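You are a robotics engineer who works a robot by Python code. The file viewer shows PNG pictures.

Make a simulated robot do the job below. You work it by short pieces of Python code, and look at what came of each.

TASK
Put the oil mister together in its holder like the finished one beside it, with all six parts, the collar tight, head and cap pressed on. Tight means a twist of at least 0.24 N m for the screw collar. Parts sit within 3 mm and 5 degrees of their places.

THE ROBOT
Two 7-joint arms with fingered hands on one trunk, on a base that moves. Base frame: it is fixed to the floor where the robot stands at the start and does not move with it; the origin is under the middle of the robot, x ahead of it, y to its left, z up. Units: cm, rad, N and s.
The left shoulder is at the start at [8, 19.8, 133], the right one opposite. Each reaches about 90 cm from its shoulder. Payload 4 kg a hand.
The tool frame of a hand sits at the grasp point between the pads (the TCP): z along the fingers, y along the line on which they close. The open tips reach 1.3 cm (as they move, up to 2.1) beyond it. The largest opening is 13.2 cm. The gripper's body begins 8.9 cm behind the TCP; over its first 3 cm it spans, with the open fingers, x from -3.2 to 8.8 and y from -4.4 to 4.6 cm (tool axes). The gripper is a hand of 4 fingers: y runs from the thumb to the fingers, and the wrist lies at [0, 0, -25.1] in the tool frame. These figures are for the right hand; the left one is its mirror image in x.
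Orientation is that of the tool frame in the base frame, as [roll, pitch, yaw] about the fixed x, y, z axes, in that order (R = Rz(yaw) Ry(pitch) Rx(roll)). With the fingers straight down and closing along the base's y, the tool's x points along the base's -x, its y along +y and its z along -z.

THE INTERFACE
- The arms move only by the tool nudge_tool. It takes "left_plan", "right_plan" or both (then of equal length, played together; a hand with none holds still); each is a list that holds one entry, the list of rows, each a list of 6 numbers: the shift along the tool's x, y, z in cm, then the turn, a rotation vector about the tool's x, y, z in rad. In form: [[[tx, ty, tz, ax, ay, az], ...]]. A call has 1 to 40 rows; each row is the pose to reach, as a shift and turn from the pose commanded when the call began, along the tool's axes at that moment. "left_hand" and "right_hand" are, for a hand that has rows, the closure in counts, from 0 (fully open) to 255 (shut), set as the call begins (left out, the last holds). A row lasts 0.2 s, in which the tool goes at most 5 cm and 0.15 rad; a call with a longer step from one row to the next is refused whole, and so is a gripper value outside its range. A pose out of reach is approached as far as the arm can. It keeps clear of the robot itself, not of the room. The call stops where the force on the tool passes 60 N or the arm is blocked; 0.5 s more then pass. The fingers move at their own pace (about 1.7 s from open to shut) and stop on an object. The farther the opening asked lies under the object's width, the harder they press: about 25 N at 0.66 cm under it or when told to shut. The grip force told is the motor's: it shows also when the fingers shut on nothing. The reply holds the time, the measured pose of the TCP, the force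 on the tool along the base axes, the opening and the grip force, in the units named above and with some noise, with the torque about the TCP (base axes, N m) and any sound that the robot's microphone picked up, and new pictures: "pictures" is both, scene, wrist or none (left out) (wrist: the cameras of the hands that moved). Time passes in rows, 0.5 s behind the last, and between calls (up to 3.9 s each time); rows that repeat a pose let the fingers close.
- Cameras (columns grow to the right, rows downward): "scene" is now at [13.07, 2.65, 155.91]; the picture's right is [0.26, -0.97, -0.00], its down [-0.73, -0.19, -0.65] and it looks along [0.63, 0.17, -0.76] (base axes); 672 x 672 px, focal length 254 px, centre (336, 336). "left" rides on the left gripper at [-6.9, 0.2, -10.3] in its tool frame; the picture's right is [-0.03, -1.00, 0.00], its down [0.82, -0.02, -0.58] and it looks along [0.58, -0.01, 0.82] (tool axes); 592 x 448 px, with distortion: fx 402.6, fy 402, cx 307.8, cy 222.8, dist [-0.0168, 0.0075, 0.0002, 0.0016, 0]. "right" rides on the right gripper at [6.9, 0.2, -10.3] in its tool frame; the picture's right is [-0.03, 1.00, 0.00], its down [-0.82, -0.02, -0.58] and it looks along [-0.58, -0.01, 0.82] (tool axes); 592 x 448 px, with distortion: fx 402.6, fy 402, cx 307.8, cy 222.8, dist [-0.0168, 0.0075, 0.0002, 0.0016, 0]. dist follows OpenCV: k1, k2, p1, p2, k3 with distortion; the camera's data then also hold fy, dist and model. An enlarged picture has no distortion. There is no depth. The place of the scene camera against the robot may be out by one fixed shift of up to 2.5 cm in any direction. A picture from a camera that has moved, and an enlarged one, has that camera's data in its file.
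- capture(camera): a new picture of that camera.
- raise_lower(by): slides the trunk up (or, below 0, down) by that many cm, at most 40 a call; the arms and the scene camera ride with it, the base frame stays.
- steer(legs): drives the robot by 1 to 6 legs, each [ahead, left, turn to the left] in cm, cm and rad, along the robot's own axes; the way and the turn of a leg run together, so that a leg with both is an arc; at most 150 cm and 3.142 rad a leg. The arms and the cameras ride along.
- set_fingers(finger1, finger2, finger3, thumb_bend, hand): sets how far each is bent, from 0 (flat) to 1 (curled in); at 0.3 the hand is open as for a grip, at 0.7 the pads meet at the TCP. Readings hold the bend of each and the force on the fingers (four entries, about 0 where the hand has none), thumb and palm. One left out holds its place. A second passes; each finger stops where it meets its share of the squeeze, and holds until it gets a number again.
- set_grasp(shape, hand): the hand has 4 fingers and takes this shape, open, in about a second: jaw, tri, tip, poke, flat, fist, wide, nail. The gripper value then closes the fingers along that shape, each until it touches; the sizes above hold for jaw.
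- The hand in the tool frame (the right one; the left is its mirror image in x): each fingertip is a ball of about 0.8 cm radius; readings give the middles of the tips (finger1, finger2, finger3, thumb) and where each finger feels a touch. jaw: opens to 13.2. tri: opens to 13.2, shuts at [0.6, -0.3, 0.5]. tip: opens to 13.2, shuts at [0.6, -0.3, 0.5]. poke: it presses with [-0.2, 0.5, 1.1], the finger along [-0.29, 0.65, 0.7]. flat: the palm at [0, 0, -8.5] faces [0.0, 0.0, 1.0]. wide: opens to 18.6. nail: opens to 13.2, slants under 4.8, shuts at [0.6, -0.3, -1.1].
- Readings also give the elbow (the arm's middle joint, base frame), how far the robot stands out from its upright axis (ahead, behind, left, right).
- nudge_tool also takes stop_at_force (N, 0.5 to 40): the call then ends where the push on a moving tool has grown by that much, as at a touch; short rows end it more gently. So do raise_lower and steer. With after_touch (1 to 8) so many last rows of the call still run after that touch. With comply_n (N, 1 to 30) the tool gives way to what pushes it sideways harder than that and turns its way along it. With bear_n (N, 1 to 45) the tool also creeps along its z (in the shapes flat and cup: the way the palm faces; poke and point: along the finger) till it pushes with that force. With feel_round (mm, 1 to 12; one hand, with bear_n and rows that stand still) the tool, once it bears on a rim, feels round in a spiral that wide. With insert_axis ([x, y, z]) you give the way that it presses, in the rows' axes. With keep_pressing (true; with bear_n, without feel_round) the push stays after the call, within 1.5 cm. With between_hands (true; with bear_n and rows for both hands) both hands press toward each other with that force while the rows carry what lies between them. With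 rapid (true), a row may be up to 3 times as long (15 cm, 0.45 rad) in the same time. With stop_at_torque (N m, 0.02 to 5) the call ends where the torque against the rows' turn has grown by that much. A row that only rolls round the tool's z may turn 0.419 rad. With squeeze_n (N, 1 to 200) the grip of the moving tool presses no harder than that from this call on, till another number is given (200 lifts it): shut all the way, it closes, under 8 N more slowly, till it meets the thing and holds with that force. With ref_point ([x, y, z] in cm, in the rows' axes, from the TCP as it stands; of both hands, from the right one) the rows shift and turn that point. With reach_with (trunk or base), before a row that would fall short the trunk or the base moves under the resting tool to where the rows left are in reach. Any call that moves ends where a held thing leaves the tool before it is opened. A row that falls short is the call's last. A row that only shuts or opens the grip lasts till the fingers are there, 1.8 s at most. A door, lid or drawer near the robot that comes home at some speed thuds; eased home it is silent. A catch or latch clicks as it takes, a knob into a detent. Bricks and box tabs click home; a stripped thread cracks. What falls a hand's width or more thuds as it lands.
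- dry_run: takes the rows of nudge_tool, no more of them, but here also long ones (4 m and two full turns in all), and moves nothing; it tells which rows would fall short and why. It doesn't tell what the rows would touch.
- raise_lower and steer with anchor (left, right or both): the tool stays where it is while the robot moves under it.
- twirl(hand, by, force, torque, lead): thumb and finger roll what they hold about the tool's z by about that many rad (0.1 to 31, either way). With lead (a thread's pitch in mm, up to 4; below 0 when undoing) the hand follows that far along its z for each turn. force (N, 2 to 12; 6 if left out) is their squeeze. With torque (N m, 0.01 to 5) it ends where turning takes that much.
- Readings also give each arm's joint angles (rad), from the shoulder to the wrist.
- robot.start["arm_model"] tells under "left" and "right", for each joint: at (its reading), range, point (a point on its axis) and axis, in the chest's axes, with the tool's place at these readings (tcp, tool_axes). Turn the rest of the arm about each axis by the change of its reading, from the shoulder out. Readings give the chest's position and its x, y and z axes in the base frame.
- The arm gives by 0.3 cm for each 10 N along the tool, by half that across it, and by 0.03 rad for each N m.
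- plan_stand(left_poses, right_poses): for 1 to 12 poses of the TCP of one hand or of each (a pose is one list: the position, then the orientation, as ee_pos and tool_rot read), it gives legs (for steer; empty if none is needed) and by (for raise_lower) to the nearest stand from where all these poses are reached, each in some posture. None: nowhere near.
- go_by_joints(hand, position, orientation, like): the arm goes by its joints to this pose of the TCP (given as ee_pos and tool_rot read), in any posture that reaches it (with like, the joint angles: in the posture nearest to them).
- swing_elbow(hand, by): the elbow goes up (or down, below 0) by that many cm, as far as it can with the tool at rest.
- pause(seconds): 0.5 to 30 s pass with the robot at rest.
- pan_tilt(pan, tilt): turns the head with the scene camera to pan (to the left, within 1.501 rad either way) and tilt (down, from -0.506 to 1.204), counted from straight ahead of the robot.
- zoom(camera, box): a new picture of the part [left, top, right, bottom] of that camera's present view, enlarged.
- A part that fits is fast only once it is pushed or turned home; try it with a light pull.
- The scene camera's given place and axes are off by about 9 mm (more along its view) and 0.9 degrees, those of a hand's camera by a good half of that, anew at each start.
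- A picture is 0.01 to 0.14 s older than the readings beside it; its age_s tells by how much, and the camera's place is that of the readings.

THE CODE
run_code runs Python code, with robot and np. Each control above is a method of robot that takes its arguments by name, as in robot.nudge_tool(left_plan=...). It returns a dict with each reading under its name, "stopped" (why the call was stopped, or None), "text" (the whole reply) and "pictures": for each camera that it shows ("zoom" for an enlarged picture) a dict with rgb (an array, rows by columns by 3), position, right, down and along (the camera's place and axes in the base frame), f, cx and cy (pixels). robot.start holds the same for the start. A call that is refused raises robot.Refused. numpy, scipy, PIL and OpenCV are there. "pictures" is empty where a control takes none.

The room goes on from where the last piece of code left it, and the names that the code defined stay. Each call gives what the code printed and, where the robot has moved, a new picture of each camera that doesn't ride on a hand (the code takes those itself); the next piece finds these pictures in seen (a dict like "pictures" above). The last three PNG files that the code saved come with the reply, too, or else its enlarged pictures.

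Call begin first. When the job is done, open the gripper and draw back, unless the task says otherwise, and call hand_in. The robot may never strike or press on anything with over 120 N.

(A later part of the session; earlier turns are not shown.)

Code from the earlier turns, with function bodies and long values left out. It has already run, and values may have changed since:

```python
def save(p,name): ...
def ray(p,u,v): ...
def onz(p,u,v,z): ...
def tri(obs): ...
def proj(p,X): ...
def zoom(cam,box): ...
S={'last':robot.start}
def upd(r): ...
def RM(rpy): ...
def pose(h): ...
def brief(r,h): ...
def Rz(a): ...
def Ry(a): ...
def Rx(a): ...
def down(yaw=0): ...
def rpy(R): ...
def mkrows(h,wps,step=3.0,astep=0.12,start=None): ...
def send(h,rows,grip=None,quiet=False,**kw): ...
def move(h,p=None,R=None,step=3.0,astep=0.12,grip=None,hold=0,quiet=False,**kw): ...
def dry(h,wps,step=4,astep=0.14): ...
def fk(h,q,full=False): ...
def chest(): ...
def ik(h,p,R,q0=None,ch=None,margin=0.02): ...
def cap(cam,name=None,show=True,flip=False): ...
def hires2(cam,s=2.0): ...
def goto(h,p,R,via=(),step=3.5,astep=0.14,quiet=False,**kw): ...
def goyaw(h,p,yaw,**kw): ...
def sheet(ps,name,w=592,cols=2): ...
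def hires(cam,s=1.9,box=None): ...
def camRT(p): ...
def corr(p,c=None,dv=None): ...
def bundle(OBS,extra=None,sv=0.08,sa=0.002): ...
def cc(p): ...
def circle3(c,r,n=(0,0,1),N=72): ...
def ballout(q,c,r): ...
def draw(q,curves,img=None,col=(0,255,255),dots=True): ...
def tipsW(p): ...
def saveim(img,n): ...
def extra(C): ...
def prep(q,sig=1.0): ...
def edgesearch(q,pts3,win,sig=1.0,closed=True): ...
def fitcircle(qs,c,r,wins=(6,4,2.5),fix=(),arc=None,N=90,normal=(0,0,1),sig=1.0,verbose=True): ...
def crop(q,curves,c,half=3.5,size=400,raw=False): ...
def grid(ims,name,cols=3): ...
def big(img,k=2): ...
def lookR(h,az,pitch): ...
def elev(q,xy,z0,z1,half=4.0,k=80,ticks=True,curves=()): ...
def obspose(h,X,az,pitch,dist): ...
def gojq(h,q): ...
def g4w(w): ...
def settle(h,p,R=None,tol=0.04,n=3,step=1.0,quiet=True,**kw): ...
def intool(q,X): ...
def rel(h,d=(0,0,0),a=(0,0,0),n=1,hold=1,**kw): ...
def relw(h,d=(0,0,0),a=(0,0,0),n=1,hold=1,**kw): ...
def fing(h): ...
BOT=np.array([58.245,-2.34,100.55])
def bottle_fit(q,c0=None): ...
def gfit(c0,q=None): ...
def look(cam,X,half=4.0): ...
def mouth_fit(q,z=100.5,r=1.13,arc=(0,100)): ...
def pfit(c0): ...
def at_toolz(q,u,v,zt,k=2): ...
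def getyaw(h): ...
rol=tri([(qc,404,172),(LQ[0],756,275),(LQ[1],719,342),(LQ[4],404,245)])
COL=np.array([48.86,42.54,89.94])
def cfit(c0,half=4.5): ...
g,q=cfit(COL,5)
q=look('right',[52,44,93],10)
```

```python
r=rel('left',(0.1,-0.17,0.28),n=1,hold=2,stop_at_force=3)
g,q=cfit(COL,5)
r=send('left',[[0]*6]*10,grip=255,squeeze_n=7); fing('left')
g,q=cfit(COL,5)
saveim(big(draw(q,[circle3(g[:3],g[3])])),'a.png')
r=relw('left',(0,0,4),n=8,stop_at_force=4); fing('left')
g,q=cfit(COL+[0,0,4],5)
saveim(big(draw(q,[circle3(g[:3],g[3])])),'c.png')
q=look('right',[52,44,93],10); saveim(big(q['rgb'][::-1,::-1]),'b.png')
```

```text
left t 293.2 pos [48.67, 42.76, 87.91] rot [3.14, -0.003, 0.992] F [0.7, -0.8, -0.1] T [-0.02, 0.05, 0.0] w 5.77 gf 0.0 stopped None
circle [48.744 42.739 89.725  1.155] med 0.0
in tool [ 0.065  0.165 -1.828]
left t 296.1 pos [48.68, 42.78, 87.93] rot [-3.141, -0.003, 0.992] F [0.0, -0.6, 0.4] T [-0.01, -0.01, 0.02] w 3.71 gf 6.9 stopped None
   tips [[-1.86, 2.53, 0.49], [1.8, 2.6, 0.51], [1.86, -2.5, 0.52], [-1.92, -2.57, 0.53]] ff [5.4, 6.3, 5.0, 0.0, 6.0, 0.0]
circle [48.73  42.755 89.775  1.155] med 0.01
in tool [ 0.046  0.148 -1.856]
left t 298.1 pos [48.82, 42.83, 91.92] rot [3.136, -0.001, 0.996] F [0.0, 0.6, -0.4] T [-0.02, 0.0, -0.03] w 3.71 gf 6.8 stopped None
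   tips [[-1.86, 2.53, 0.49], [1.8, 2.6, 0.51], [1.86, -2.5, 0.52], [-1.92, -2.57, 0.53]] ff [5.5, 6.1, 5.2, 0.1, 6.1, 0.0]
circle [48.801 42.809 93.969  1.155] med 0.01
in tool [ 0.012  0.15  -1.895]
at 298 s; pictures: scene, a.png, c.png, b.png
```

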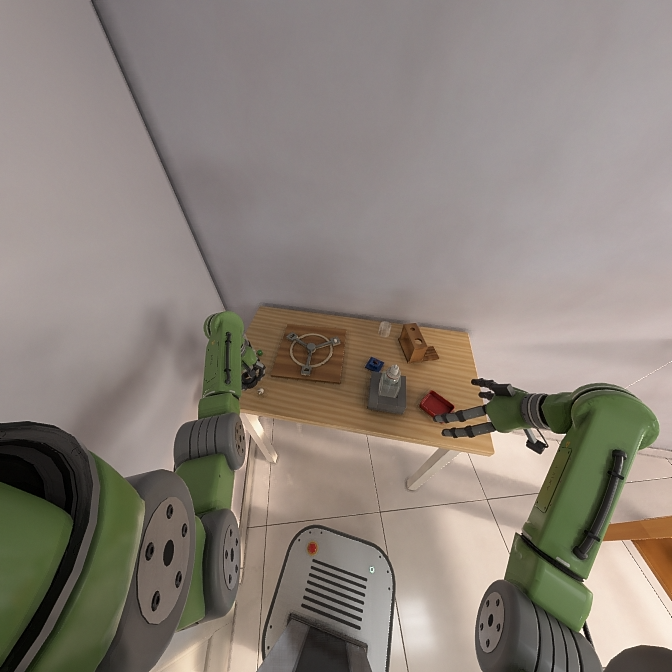

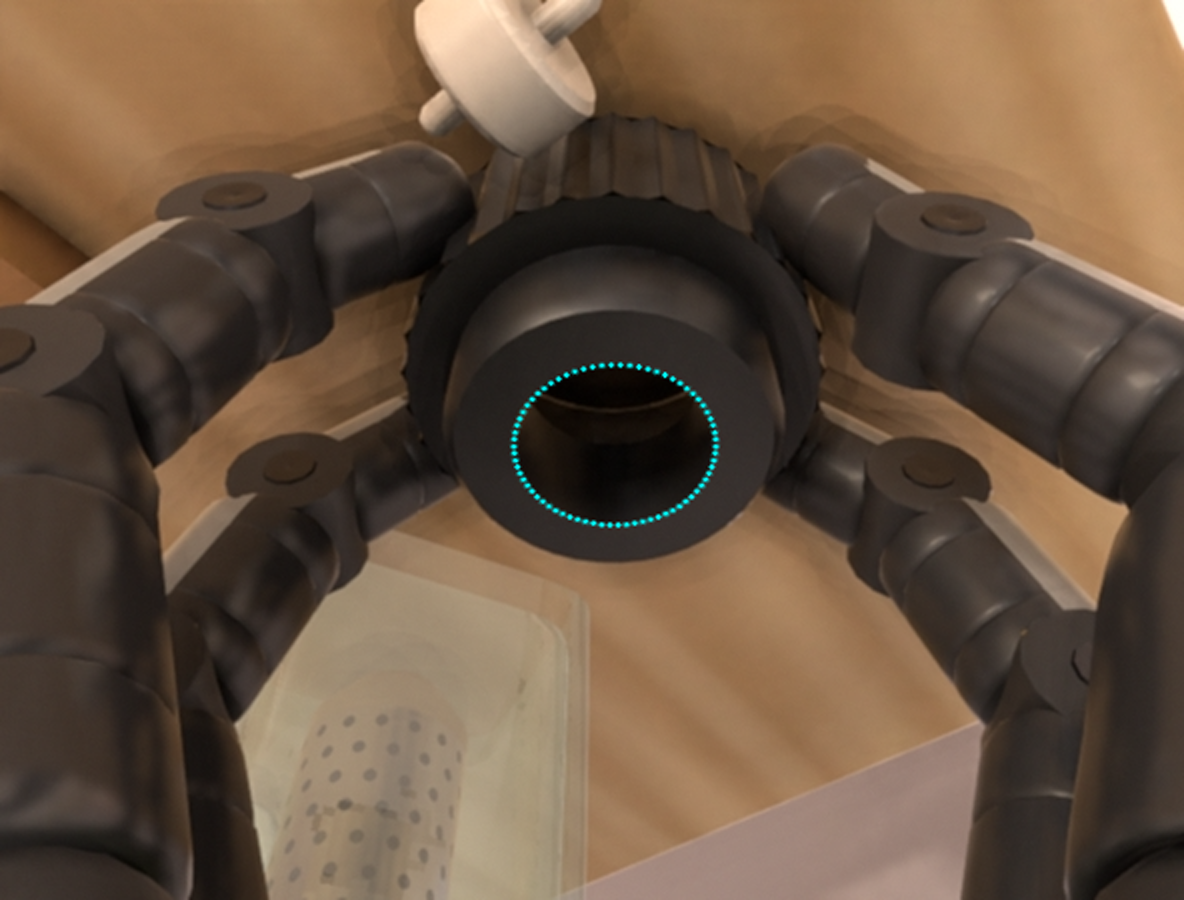

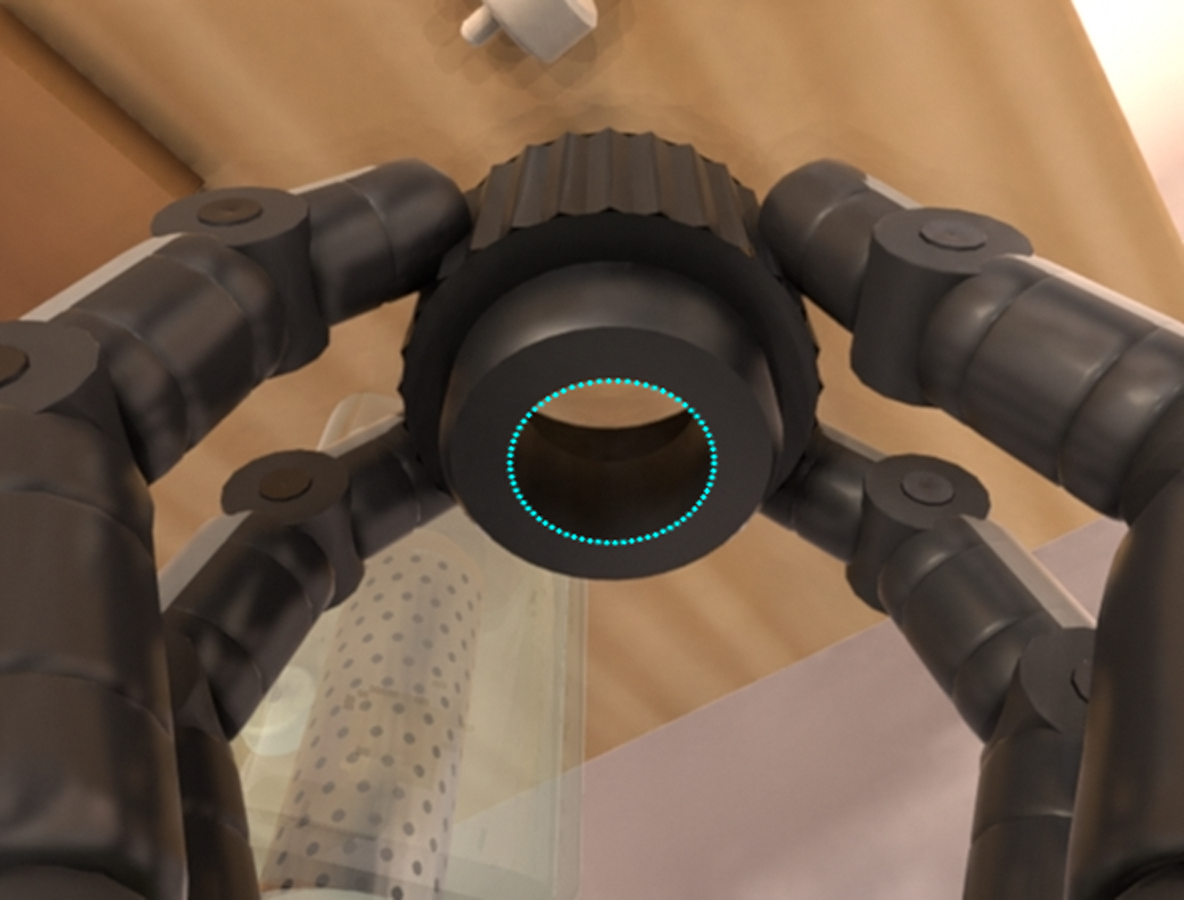

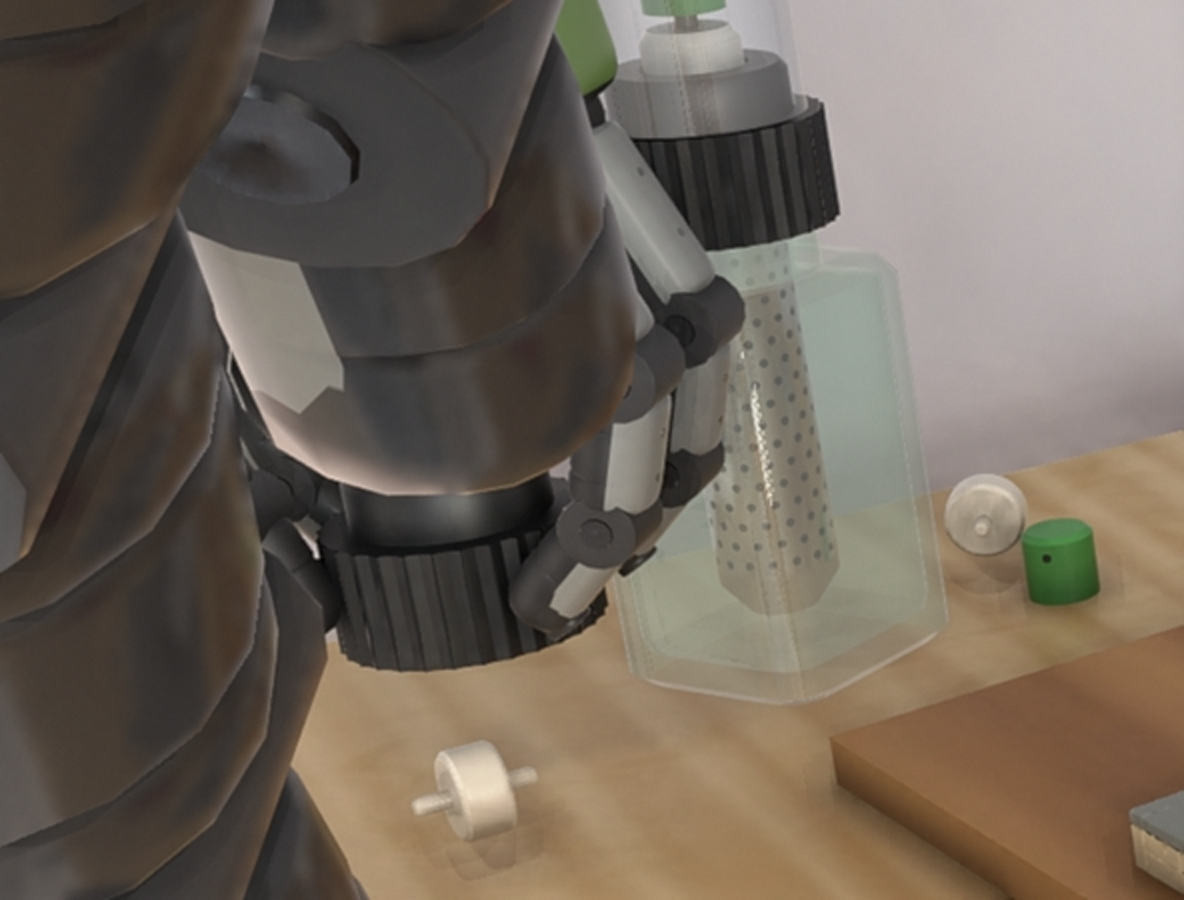

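```python
r=goto('left',(46.5,38.5,100),down(4.14),step=1.5,stop_at_force=5)
r=goto('left',(50,25,109),down(4.6),step=2.5)
r=goyaw('left',BOT+[0,0,8.3],5.66,step=2.5); fing('left'); print(S['last']['left_joint angles'])
po,Ro=obspose('right',BOT+[0,0,2.5],0.95,3,26); print(po)
r=goto('right',po,Ro)
upd(robot.pause(seconds=0.5))
qo=look('right',BOT+[0,0,4.5],5.5)
saveim(elev(qo,BOT,99,111,4.5,85),'b.png')
q=look('left',BOT+[0,0,4],5); saveim(big(q['rgb']),'a.png')
```

```text
left t 302.4 pos [46.42, 38.42, 100.04] rot [-3.141, 0.004, 0.998] F [-0.2, 0.1, -0.4] T [0.05, -0.02, -0.02] w 3.74 gf 7.4 stopped None
left t 304.8 pos [50.06, 24.99, 108.91] rot [3.141, -0.002, 1.464] F [0.0, -0.3, 0.4] T [0.0, -0.06, 0.01] w 3.73 gf 6.7 stopped None
left t 308.3 pos [58.15, -2.25, 108.67] rot [3.138, -0.004, 2.516] F [-0.9, -0.2, -0.1] T [0.02, -0.02, 0.01] w 3.73 gf 6.4 stopped None
   tips [[-1.86, 2.53, 0.49], [1.8, 2.6, 0.51], [1.86, -2.5, 0.52], [-1.83, -2.65, 0.52]] ff [5.6, 6.8, 5.8, 0.1, 6.8, 0.1]
[-0.417, 0.518, 1.203, 0.019, 0.752, -2.166, 2.11]
[ 50.497 -13.519 103.507]
right t 310.1 pos [50.6, -13.35, 103.41] rot [-3.134, 0.906, -2.186] F [-0.4, -0.3, -1.3] T [0.01, -0.01, -0.02] w 13.14 gf 0.1 stopped None
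elev: right dir [ 0.811 -0.586] cam [ 43.015 -23.415 104.352] k 85 centre px 382.5 top z 111
at 311 s; pictures: scene, b.png, a.png
```

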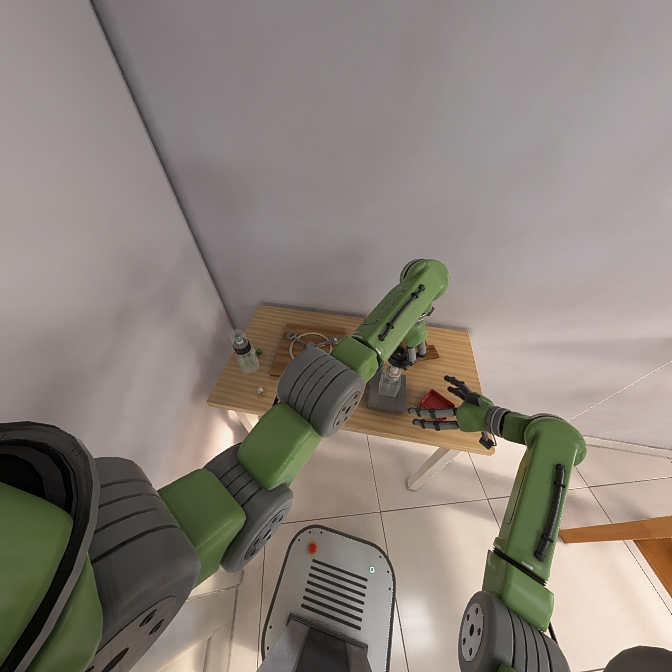

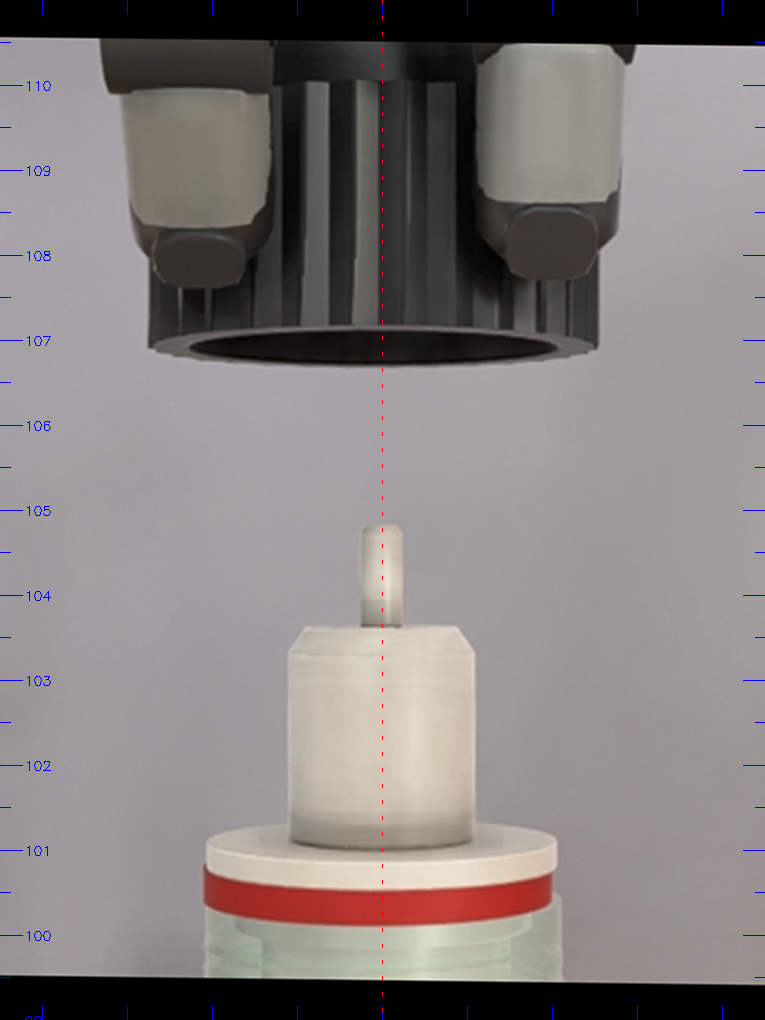

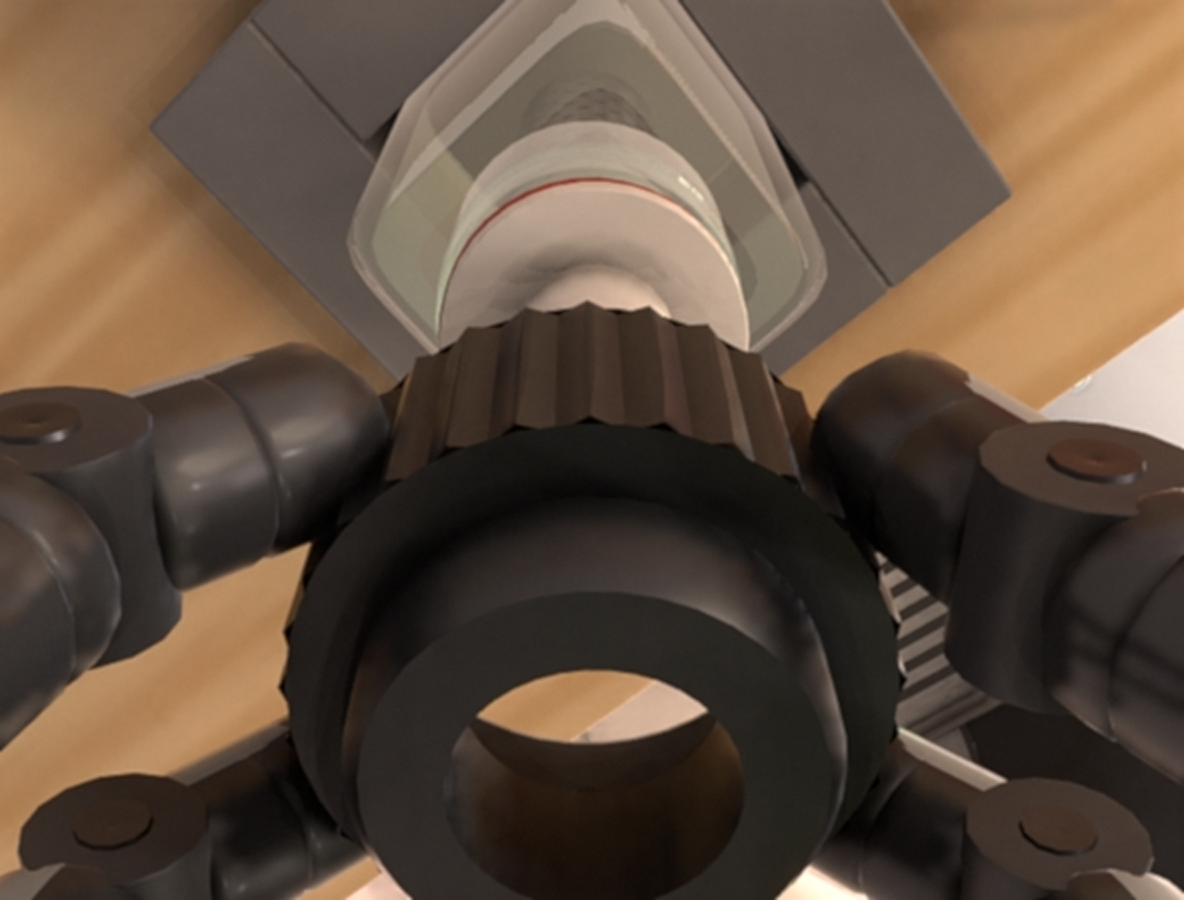

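```python
def neck_in_tool(h,q=None):
    q=look(h,BOT+[0,0,-1.5],4) if q is None else q
    b=fitcircle([q],[BOT[0],BOT[1],98.0],2.08,fix=('r','z'),wins=(25,12,5,3),arc=(0,60),N=180)
    return b,q
b,q=neck_in_tool('left')
p_,R_=pose('left')
g,q2=cfit(p_+[0,0,1.88],4)
# offset in world, using each picture's own tool pose
ob=b[:3]-q['tcp']; oc=g[:3]-q2['tcp']; print('neck-collar world',(ob-oc)[:2],'tool',(R_.T@np.r_[(ob-oc)[:2],0]))
saveim(big(draw(q,[circle3(b[:3],b[3])])),'a.png')
dy=(R_.T@np.r_[(ob-oc)[:2],0])[1]
r=relw('left',R_[:,0]*-0.1+R_[:,1]*dy+[0,0,-4.3],n=8,hold=2,stop_at_force=3)
qo=look('right',BOT+[0,0,2],4)
saveim(elev(qo,BOT,98,106,4,110),'b.png')
b,q=neck_in_tool('left'); g,q2=cfit(pose('left')[0]+[0,0,1.88],4)
ob=b[:3]-q['tcp']; oc=g[:3]-q2['tcp']; print('neck-collar tool',(R_.T@np.r_[(ob-oc)[:2],0]))
saveim(big(draw(q,[circle3(b[:3],b[3])])),'c.png')
```

```text
circle [58.265 -2.346 98.     2.08 ] med 0.0
circle [ 58.228  -2.267 110.8     1.155] med 0.01
in tool [-0.012  0.145 -1.931]
neck-collar world [ 0.037 -0.079] tool [-0.076 -0.042 -0.   ]
left t 313.1 pos [58.25, -2.39, 104.5] rot [3.139, -0.006, 2.514] F [-0.1, 0.0, -0.4] T [0.02, -0.01, 0.02] w 3.73 gf 7.5 stopped None
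elev: right dir [ 0.811 -0.586] cam [ 43.015 -23.415 104.362] k 110 centre px 440 top z 106
circle [58.174 -2.212 98.     2.08 ] med 0.01
circle [ 58.219  -2.279 106.504   1.155] med 0.02
in tool [-0.006  0.145 -1.929]
neck-collar tool [0.076 0.028 0.   ]
at 313 s; pictures: scene, a.png, b.png, c.png
```

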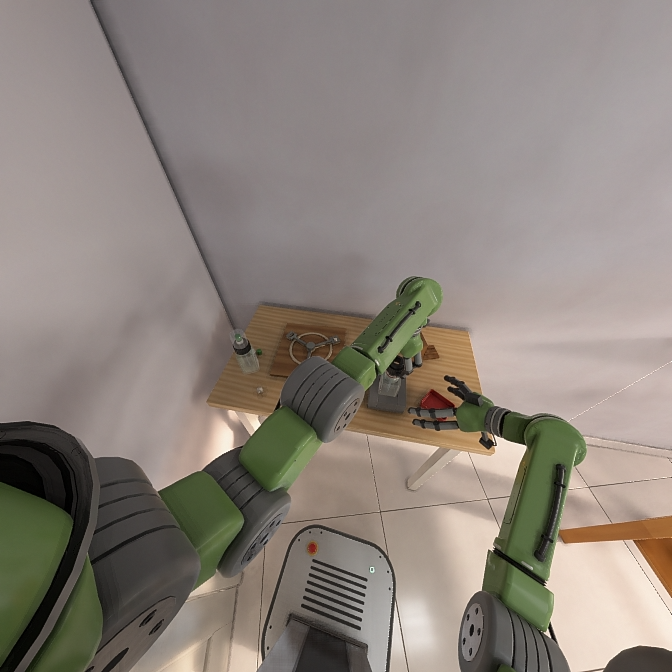

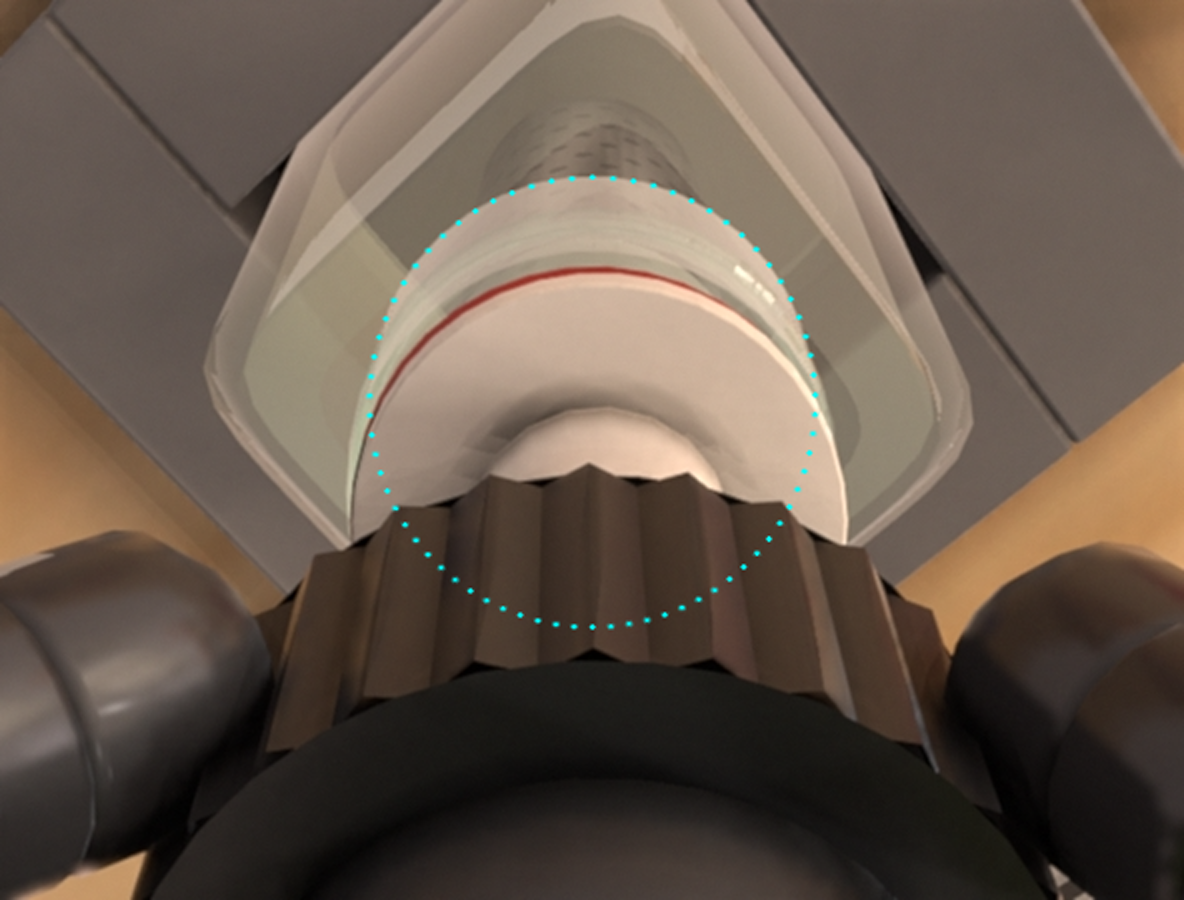

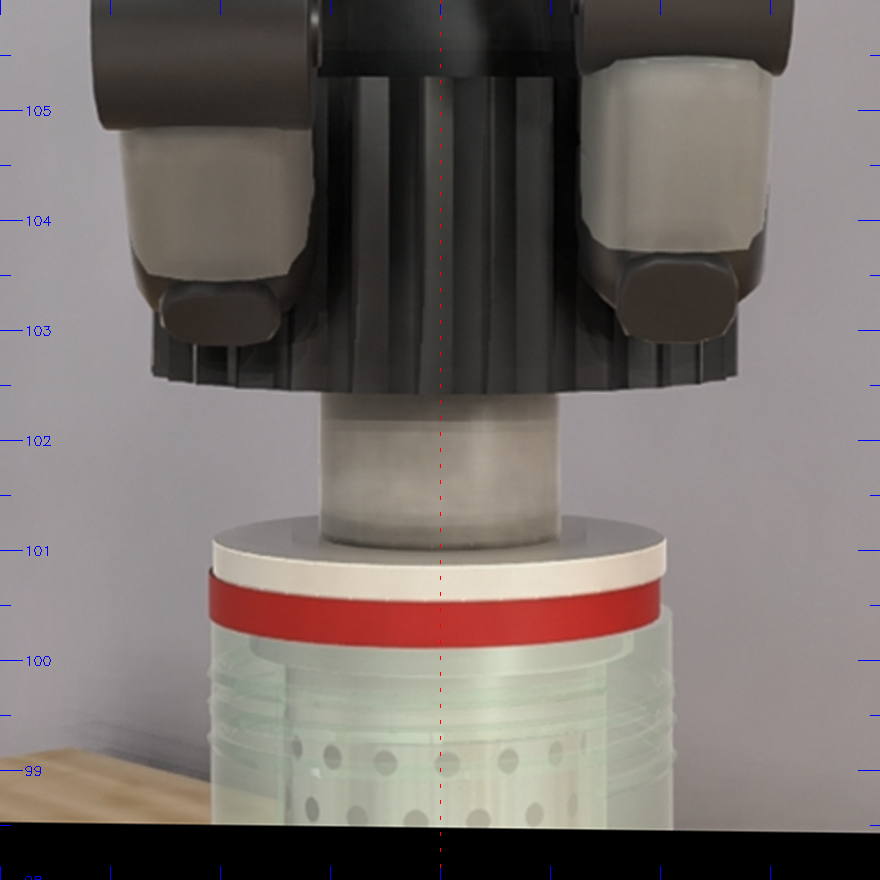

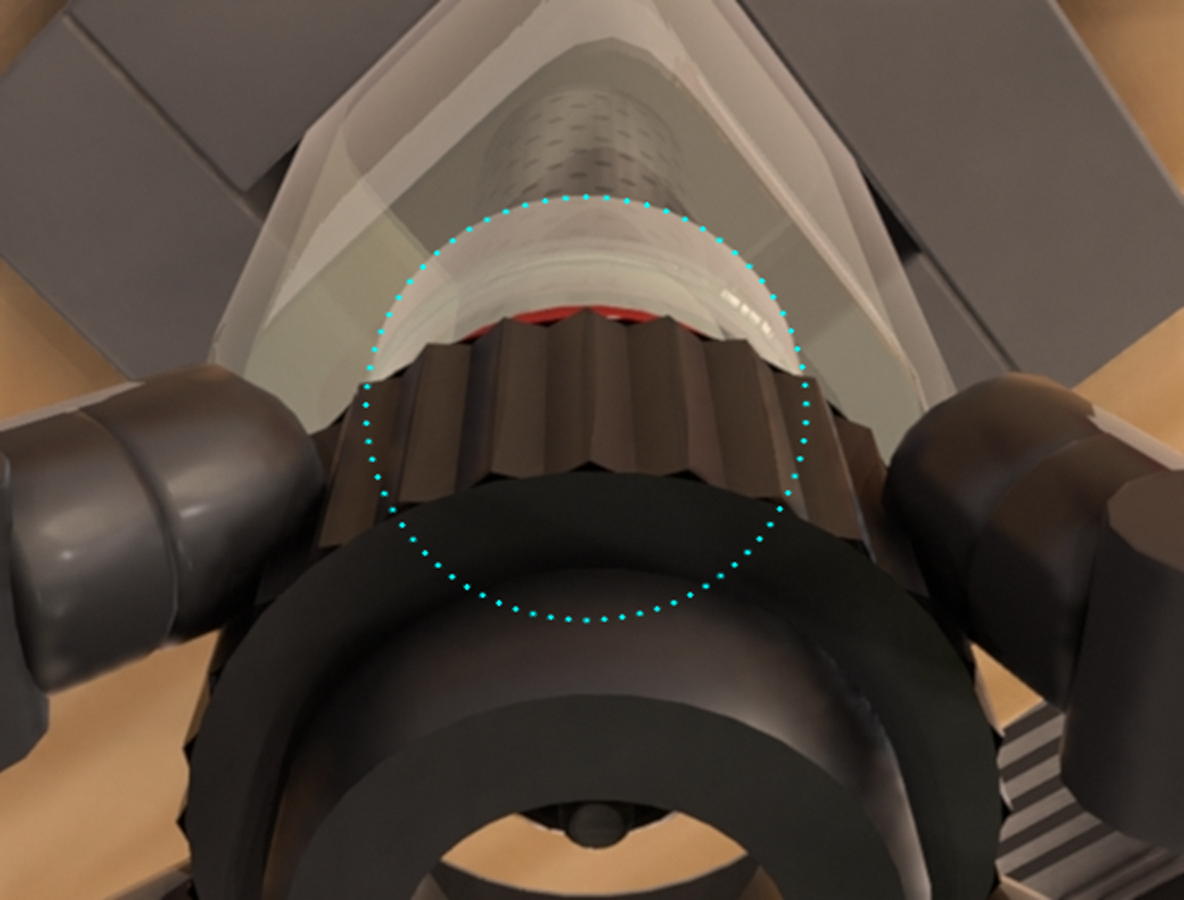

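```python
p_,R_=pose('left')
r=relw('left',R_[:,0]*0.045+R_[:,1]*0.02+[0,0,-1.1],n=4,hold=1,stop_at_force=2.5)
qo=look('right',BOT+[0,0,1.5],3.5); i1=elev(qo,BOT,98,105,3.5,85)
if not r['stopped']:
    r=relw('left',[0,0,-2.4],n=20,hold=1,stop_at_force=2.5)
print(r['text'][:400]); 
qo=look('right',BOT+[0,0,1.5],3.5); i2=elev(qo,BOT,98,105,3.5,85)
grid([i1,i2],'b.png',2)
g,q2=cfit(pose('left')[0]+[0,0,1.88],4); saveim(big(q2['rgb']),'a.png'); fing('left')
```

```text
left t 314.2 pos [58.21, -2.39, 103.35] rot [3.139, -0.003, 2.514] F [0.5, -0.6, 0.1] T [0.0, -0.01, 0.02] w 3.73 gf 7.2 stopped None
elev: right dir [ 0.811 -0.586] cam [ 43.015 -23.415 104.352] k 85 centre px 297.5 top z 105
left t 318.2 pos [58.32, -2.43, 101.77] rot [3.139, -0.003, 2.514] F [0.5, -0.3, -0.5] T [-0.05, 0.0, -0.02] w 3.73 gf 7.0 stopped stopped in row 17 (left hand): the force on the tool changed by as much as was asked; the commanded pose now lies on the row's line, as far along as the tool got
time: 318.2
left_ee_pos: [58.32, -2.43, 101.77]
left_tool_rot: [3.139, -0.003, 2.514]
left_force: [0.5, -0.3, -0.5]
left_wrist_torque: [-0.05, 0.0, -0.02]
left_width: 3.73
left_grip_force: 7.0
left_shape: jaw
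left_bend: [0.6, 0.59, 0.6, 0.59]
left_finger forces: [6.2, 7.1, 6.2, 0.0, 6.7, 0.0]
left_fingertips: [[-1.86, 2.53, 0.49], [1.8, 2.6, 0.51], [1.86, -2.5, 0.52], [-1.83, -2.65, 0.52]]
left_to
elev: right dir [ 0.81  -0.586] cam [ 43.015 -23.405 104.352] k 85 centre px 297.5 top z 105
circle [ 56.444  -1.092 100.969   1.155] med 0.01
in tool [2.179 0.023 0.804]
   tips [[-1.86, 2.53, 0.49], [1.8, 2.6, 0.51], [1.86, -2.5, 0.52], [-1.83, -2.65, 0.52]] ff [6.2, 7.1, 6.2, 0.0, 6.7, 0.0]
at 318 s; pictures: scene, b.png, a.png
```

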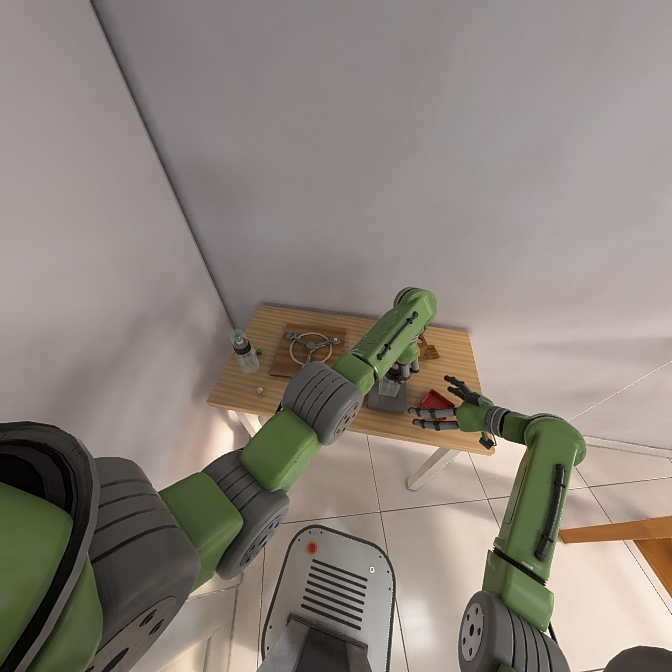

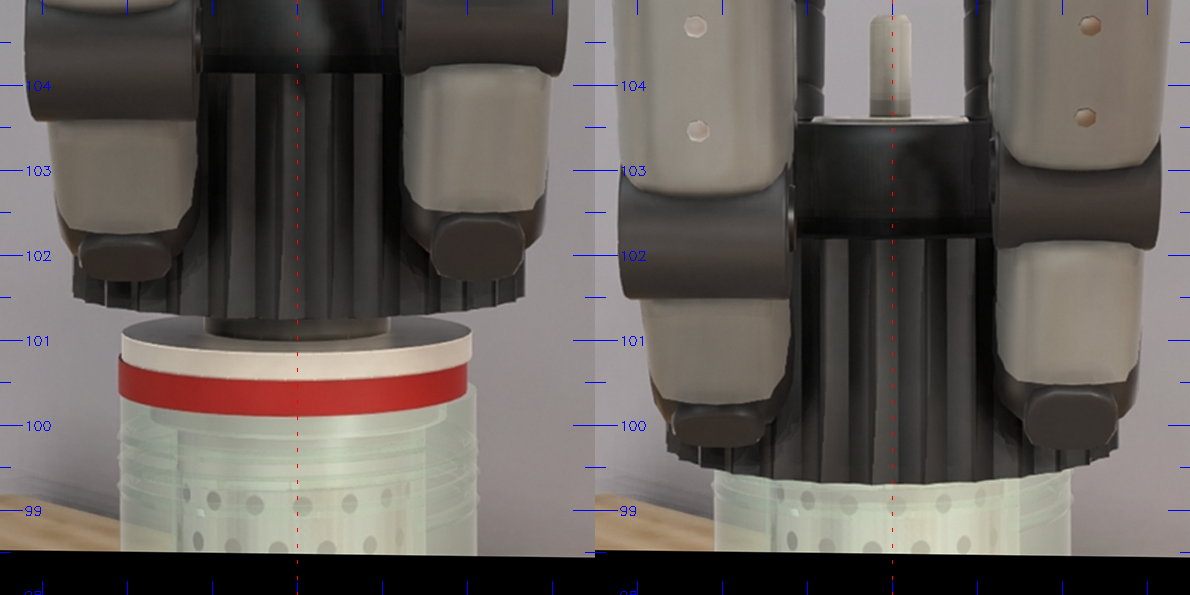

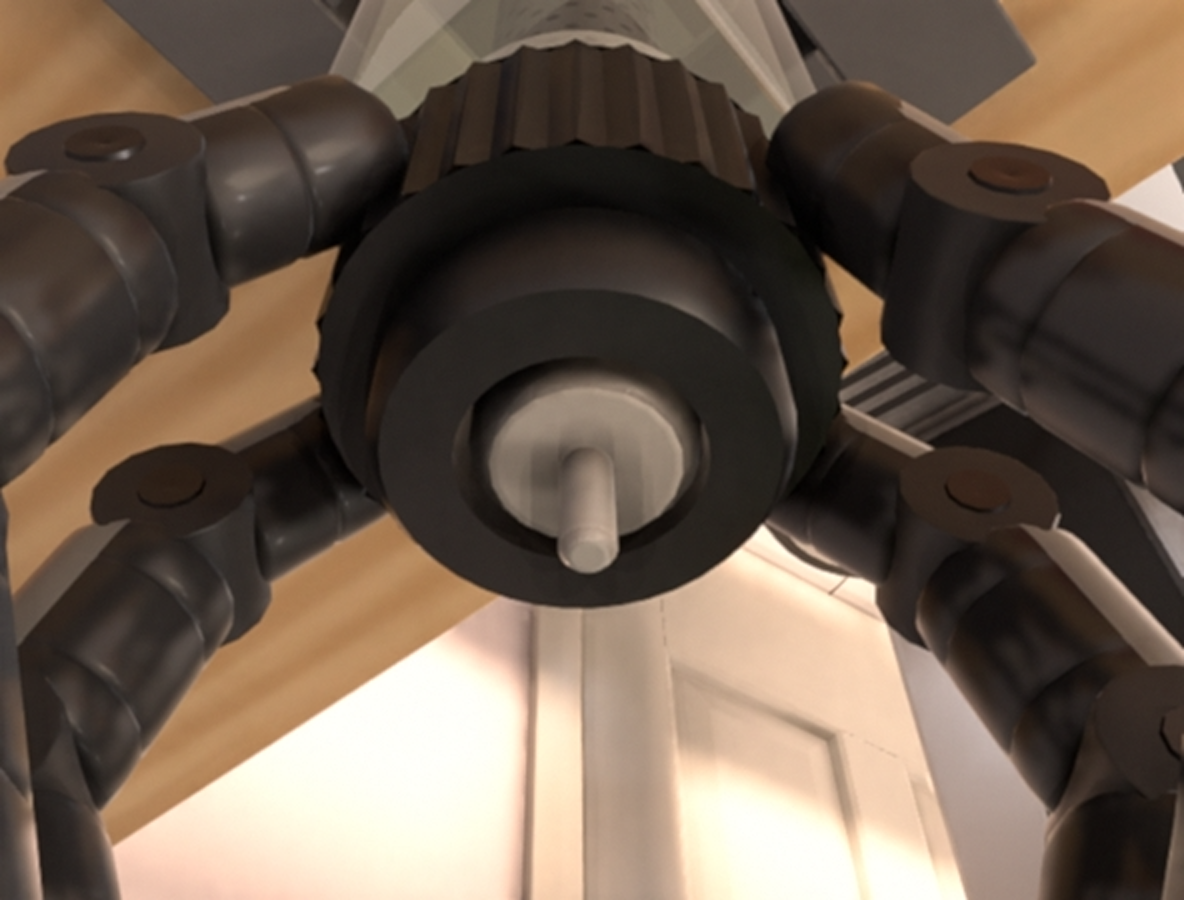

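```python
def turn(h,ang,step=0.12,**kw):
    n=int(np.ceil(abs(ang)/step)); rows=[[0,0,0,0,0,float(ang*(i+1)/n)] for i in range(n)]
    r=send(h,rows,**kw); print('   q7',r[h+'_joint angles'][6],'yaw',round(getyaw(h),3)); 
    for l in r['text'].split('\n'):
        if any(k in l for k in ['sound','click','crack','thud','heard']): print('   ',l)
    return r
r=send('left',[[0]*6]*8,bear_n=4); print(r['text'][-300:])
qo=look('right',BOT+[0,0,1.5],3.5); i1=elev(qo,BOT,98,105,3.5,85)
r=turn('left',1.57,bear_n=4,stop_at_torque=0.15); fing('left')
qo=look('right',BOT+[0,0,1.5],3.5); i2=elev(qo,BOT,98,105,3.5,85)
grid([i1,i2],'b.png',2)
```

```text
left t 320.0 pos [58.34, -2.43, 101.73] rot [3.138, -0.002, 2.514] F [-0.8, -0.2, 5.4] T [-0.04, 0.03, 0.05] w 3.73 gf 6.8 stopped None
ol's z of: [5.236, -0.873]
trunk travel left (down, up): [-81.9, 2.1]
robot x, y, heading: [-0.44, 0.04, 0.007]
stands out: [67.0, 27.5, 28.6, 34.7]
chest position: [-0.16, -0.23, 141.0]
chest axes: [[1.0, 0.0055, -0.0016], [-0.0055, 1.0, 0.0008], [0.0016, -0.0008, 1.0]]
head pan, tilt: [0.26, 0.86]
elev: right dir [ 0.81  -0.587] cam [ 42.975 -23.415 104.372] k 85 centre px 297.5 top z 105
left t 323.4 pos [58.34, -2.36, 101.55] rot [3.141, -0.003, 0.948] F [0.1, 0.3, 3.7] T [-0.03, 0.05, 0.03] w 3.73 gf 7.1 stopped None
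   q7 0.508 yaw 4.09
   tips [[-1.86, 2.53, 0.49], [1.8, 2.6, 0.51], [1.86, -2.5, 0.52], [-1.83, -2.65, 0.52]] ff [6.0, 7.0, 6.6, 0.0, 7.4, 0.0]
elev: right dir [ 0.81  -0.587] cam [ 42.985 -23.405 104.372] k 85 centre px 297.5 top z 105
at 323 s; pictures: scene, b.png
```

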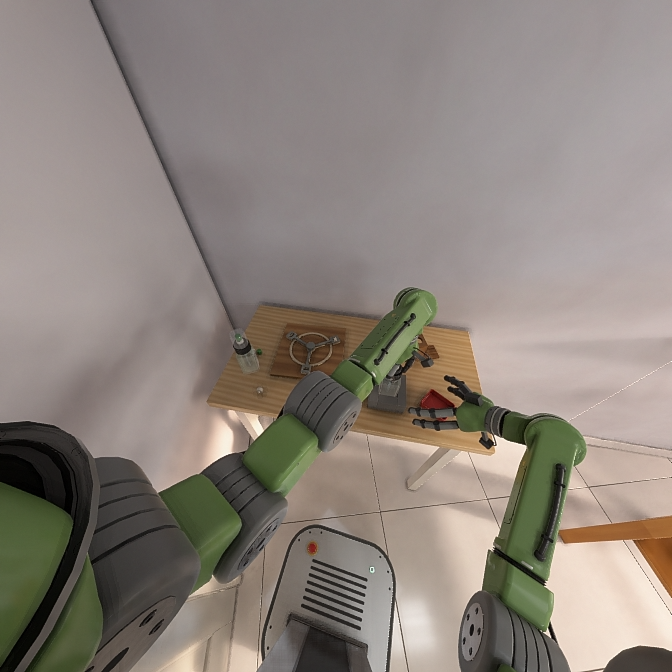

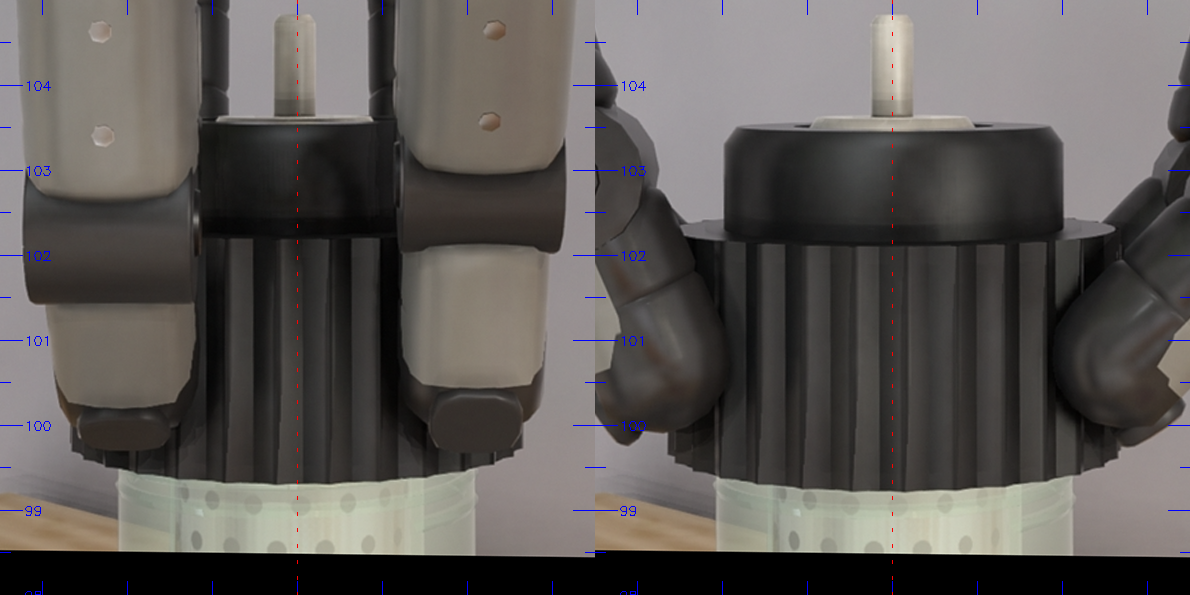

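```python
r=turn('left',3.25,bear_n=4,stop_at_torque=0.15); fing('left')
print([l for l in r['text'].split('\n') if 'tool' in l and 'rot' not in l])
qo=look('right',BOT+[0,0,1.5],3.5); i1=elev(qo,BOT,98,105,3.5,120); saveim(i1,'b.png')
```

```text
left t 329.4 pos [58.34, -2.33, 101.39] rot [-3.14, 0.001, -2.303] F [1.6, 1.3, 3.1] T [-0.03, 0.01, 0.03] w 3.68 gf 6.8 stopped None
   q7 -2.595 yaw 0.839
   tips [[-1.86, 2.53, 0.49], [1.8, 2.6, 0.51], [1.86, -2.5, 0.52], [-1.89, -2.63, 0.44]] ff [7.0, 6.8, 6.1, 0.0, 7.2, 0.0]
["left joints allow a turn about the tool's z of: [0.524, -5.76]"]
elev: right dir [ 0.81  -0.587] cam [ 42.995 -23.395 104.372] k 120 centre px 420.0 top z 105
at 329 s; pictures: scene, b.png
```

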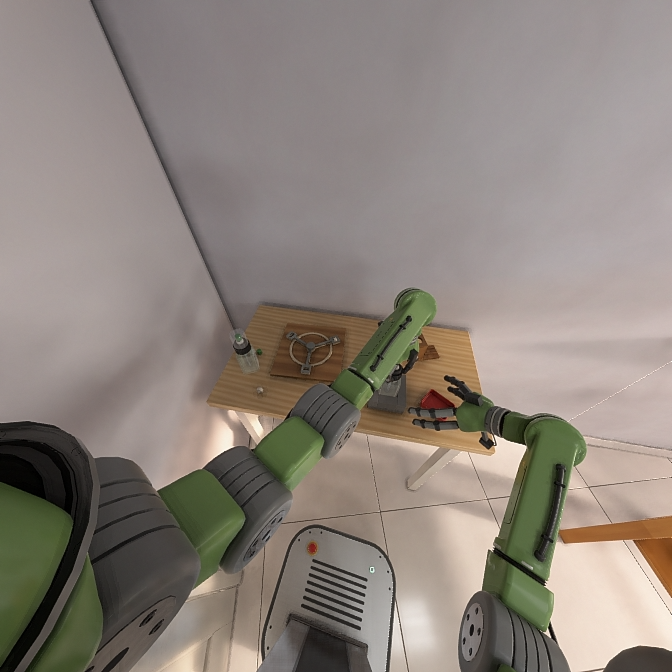

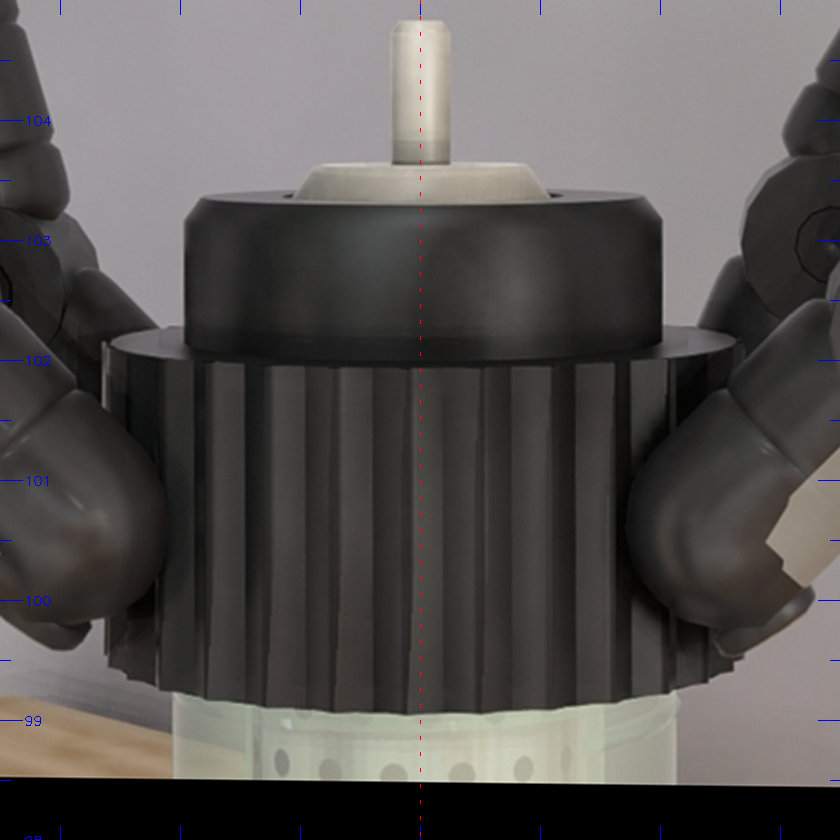

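```python
def regrip(back,sq=7):
    r=send('left',[[0]*6]*4,grip=g4w(5.6),quiet=True)
    r=turn('left',-back,step=0.3,stop_at_force=6)
    if r['stopped']: return r
    r=send('left',[[0]*6]*10,grip=255,squeeze_n=sq); fing('left'); return r
r=regrip(5.1)
r=turn('left',2.6,bear_n=3,stop_at_torque=0.15); fing('left')
if not r['stopped']: r=turn('left',2.5,bear_n=3,stop_at_torque=0.15); fing('left')
qo=look('right',BOT+[0,0,1.0],3.8); i1=elev(qo,BOT,97.5,105,3.5,120); saveim(i1,'b.png')
```

```text
left t 335.7 pos [58.2, -2.46, 101.18] rot [-3.139, -0.003, 2.798] F [-1.0, -0.2, 0.4] T [0.02, 0.02, -0.02] w 5.59 gf 0.1 stopped None
   q7 2.265 yaw 5.94
left t 338.8 pos [58.21, -2.45, 101.15] rot [-3.14, -0.001, 2.793] F [0.0, 1.9, -1.3] T [-0.05, -0.05, 0.02] w 3.55 gf 7.3 stopped None
   tips [[-1.79, 2.58, 0.63], [1.8, 2.57, 0.45], [1.81, -2.5, 0.55], [-1.91, -2.47, 0.55]] ff [5.8, 5.4, 5.2, 0.1, 5.5, 0.1]
left t 343.7 pos [58.33, -2.28, 101.08] rot [-3.134, 0.001, 0.198] F [2.1, 0.7, 1.7] T [0.0, -0.03, 0.03] w 3.55 gf 6.5 stopped None
   q7 -0.225 yaw 3.34
   tips [[-1.79, 2.58, 0.63], [1.75, 2.53, 0.51], [1.81, -2.5, 0.55], [-1.93, -2.54, 0.43]] ff [6.1, 6.8, 6.6, 0.0, 6.0, 0.0]
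left t 348.4 pos [58.25, -2.51, 100.97] rot [3.141, 0.003, -2.304] F [1.3, -0.5, 2.1] T [-0.01, -0.02, 0.03] w 3.53 gf 6.8 stopped None
   q7 -2.618 yaw 0.838
   tips [[-1.79, 2.58, 0.63], [1.79, 2.58, 0.53], [1.81, -2.5, 0.55], [-1.79, -2.46, 0.59]] ff [6.9, 7.0, 6.9, 0.0, 7.1, 0.0]
elev: right dir [ 0.81  -0.586] cam [ 42.995 -23.405 104.362] k 120 centre px 420.0 top z 105
at 348 s; pictures: scene, b.png
```

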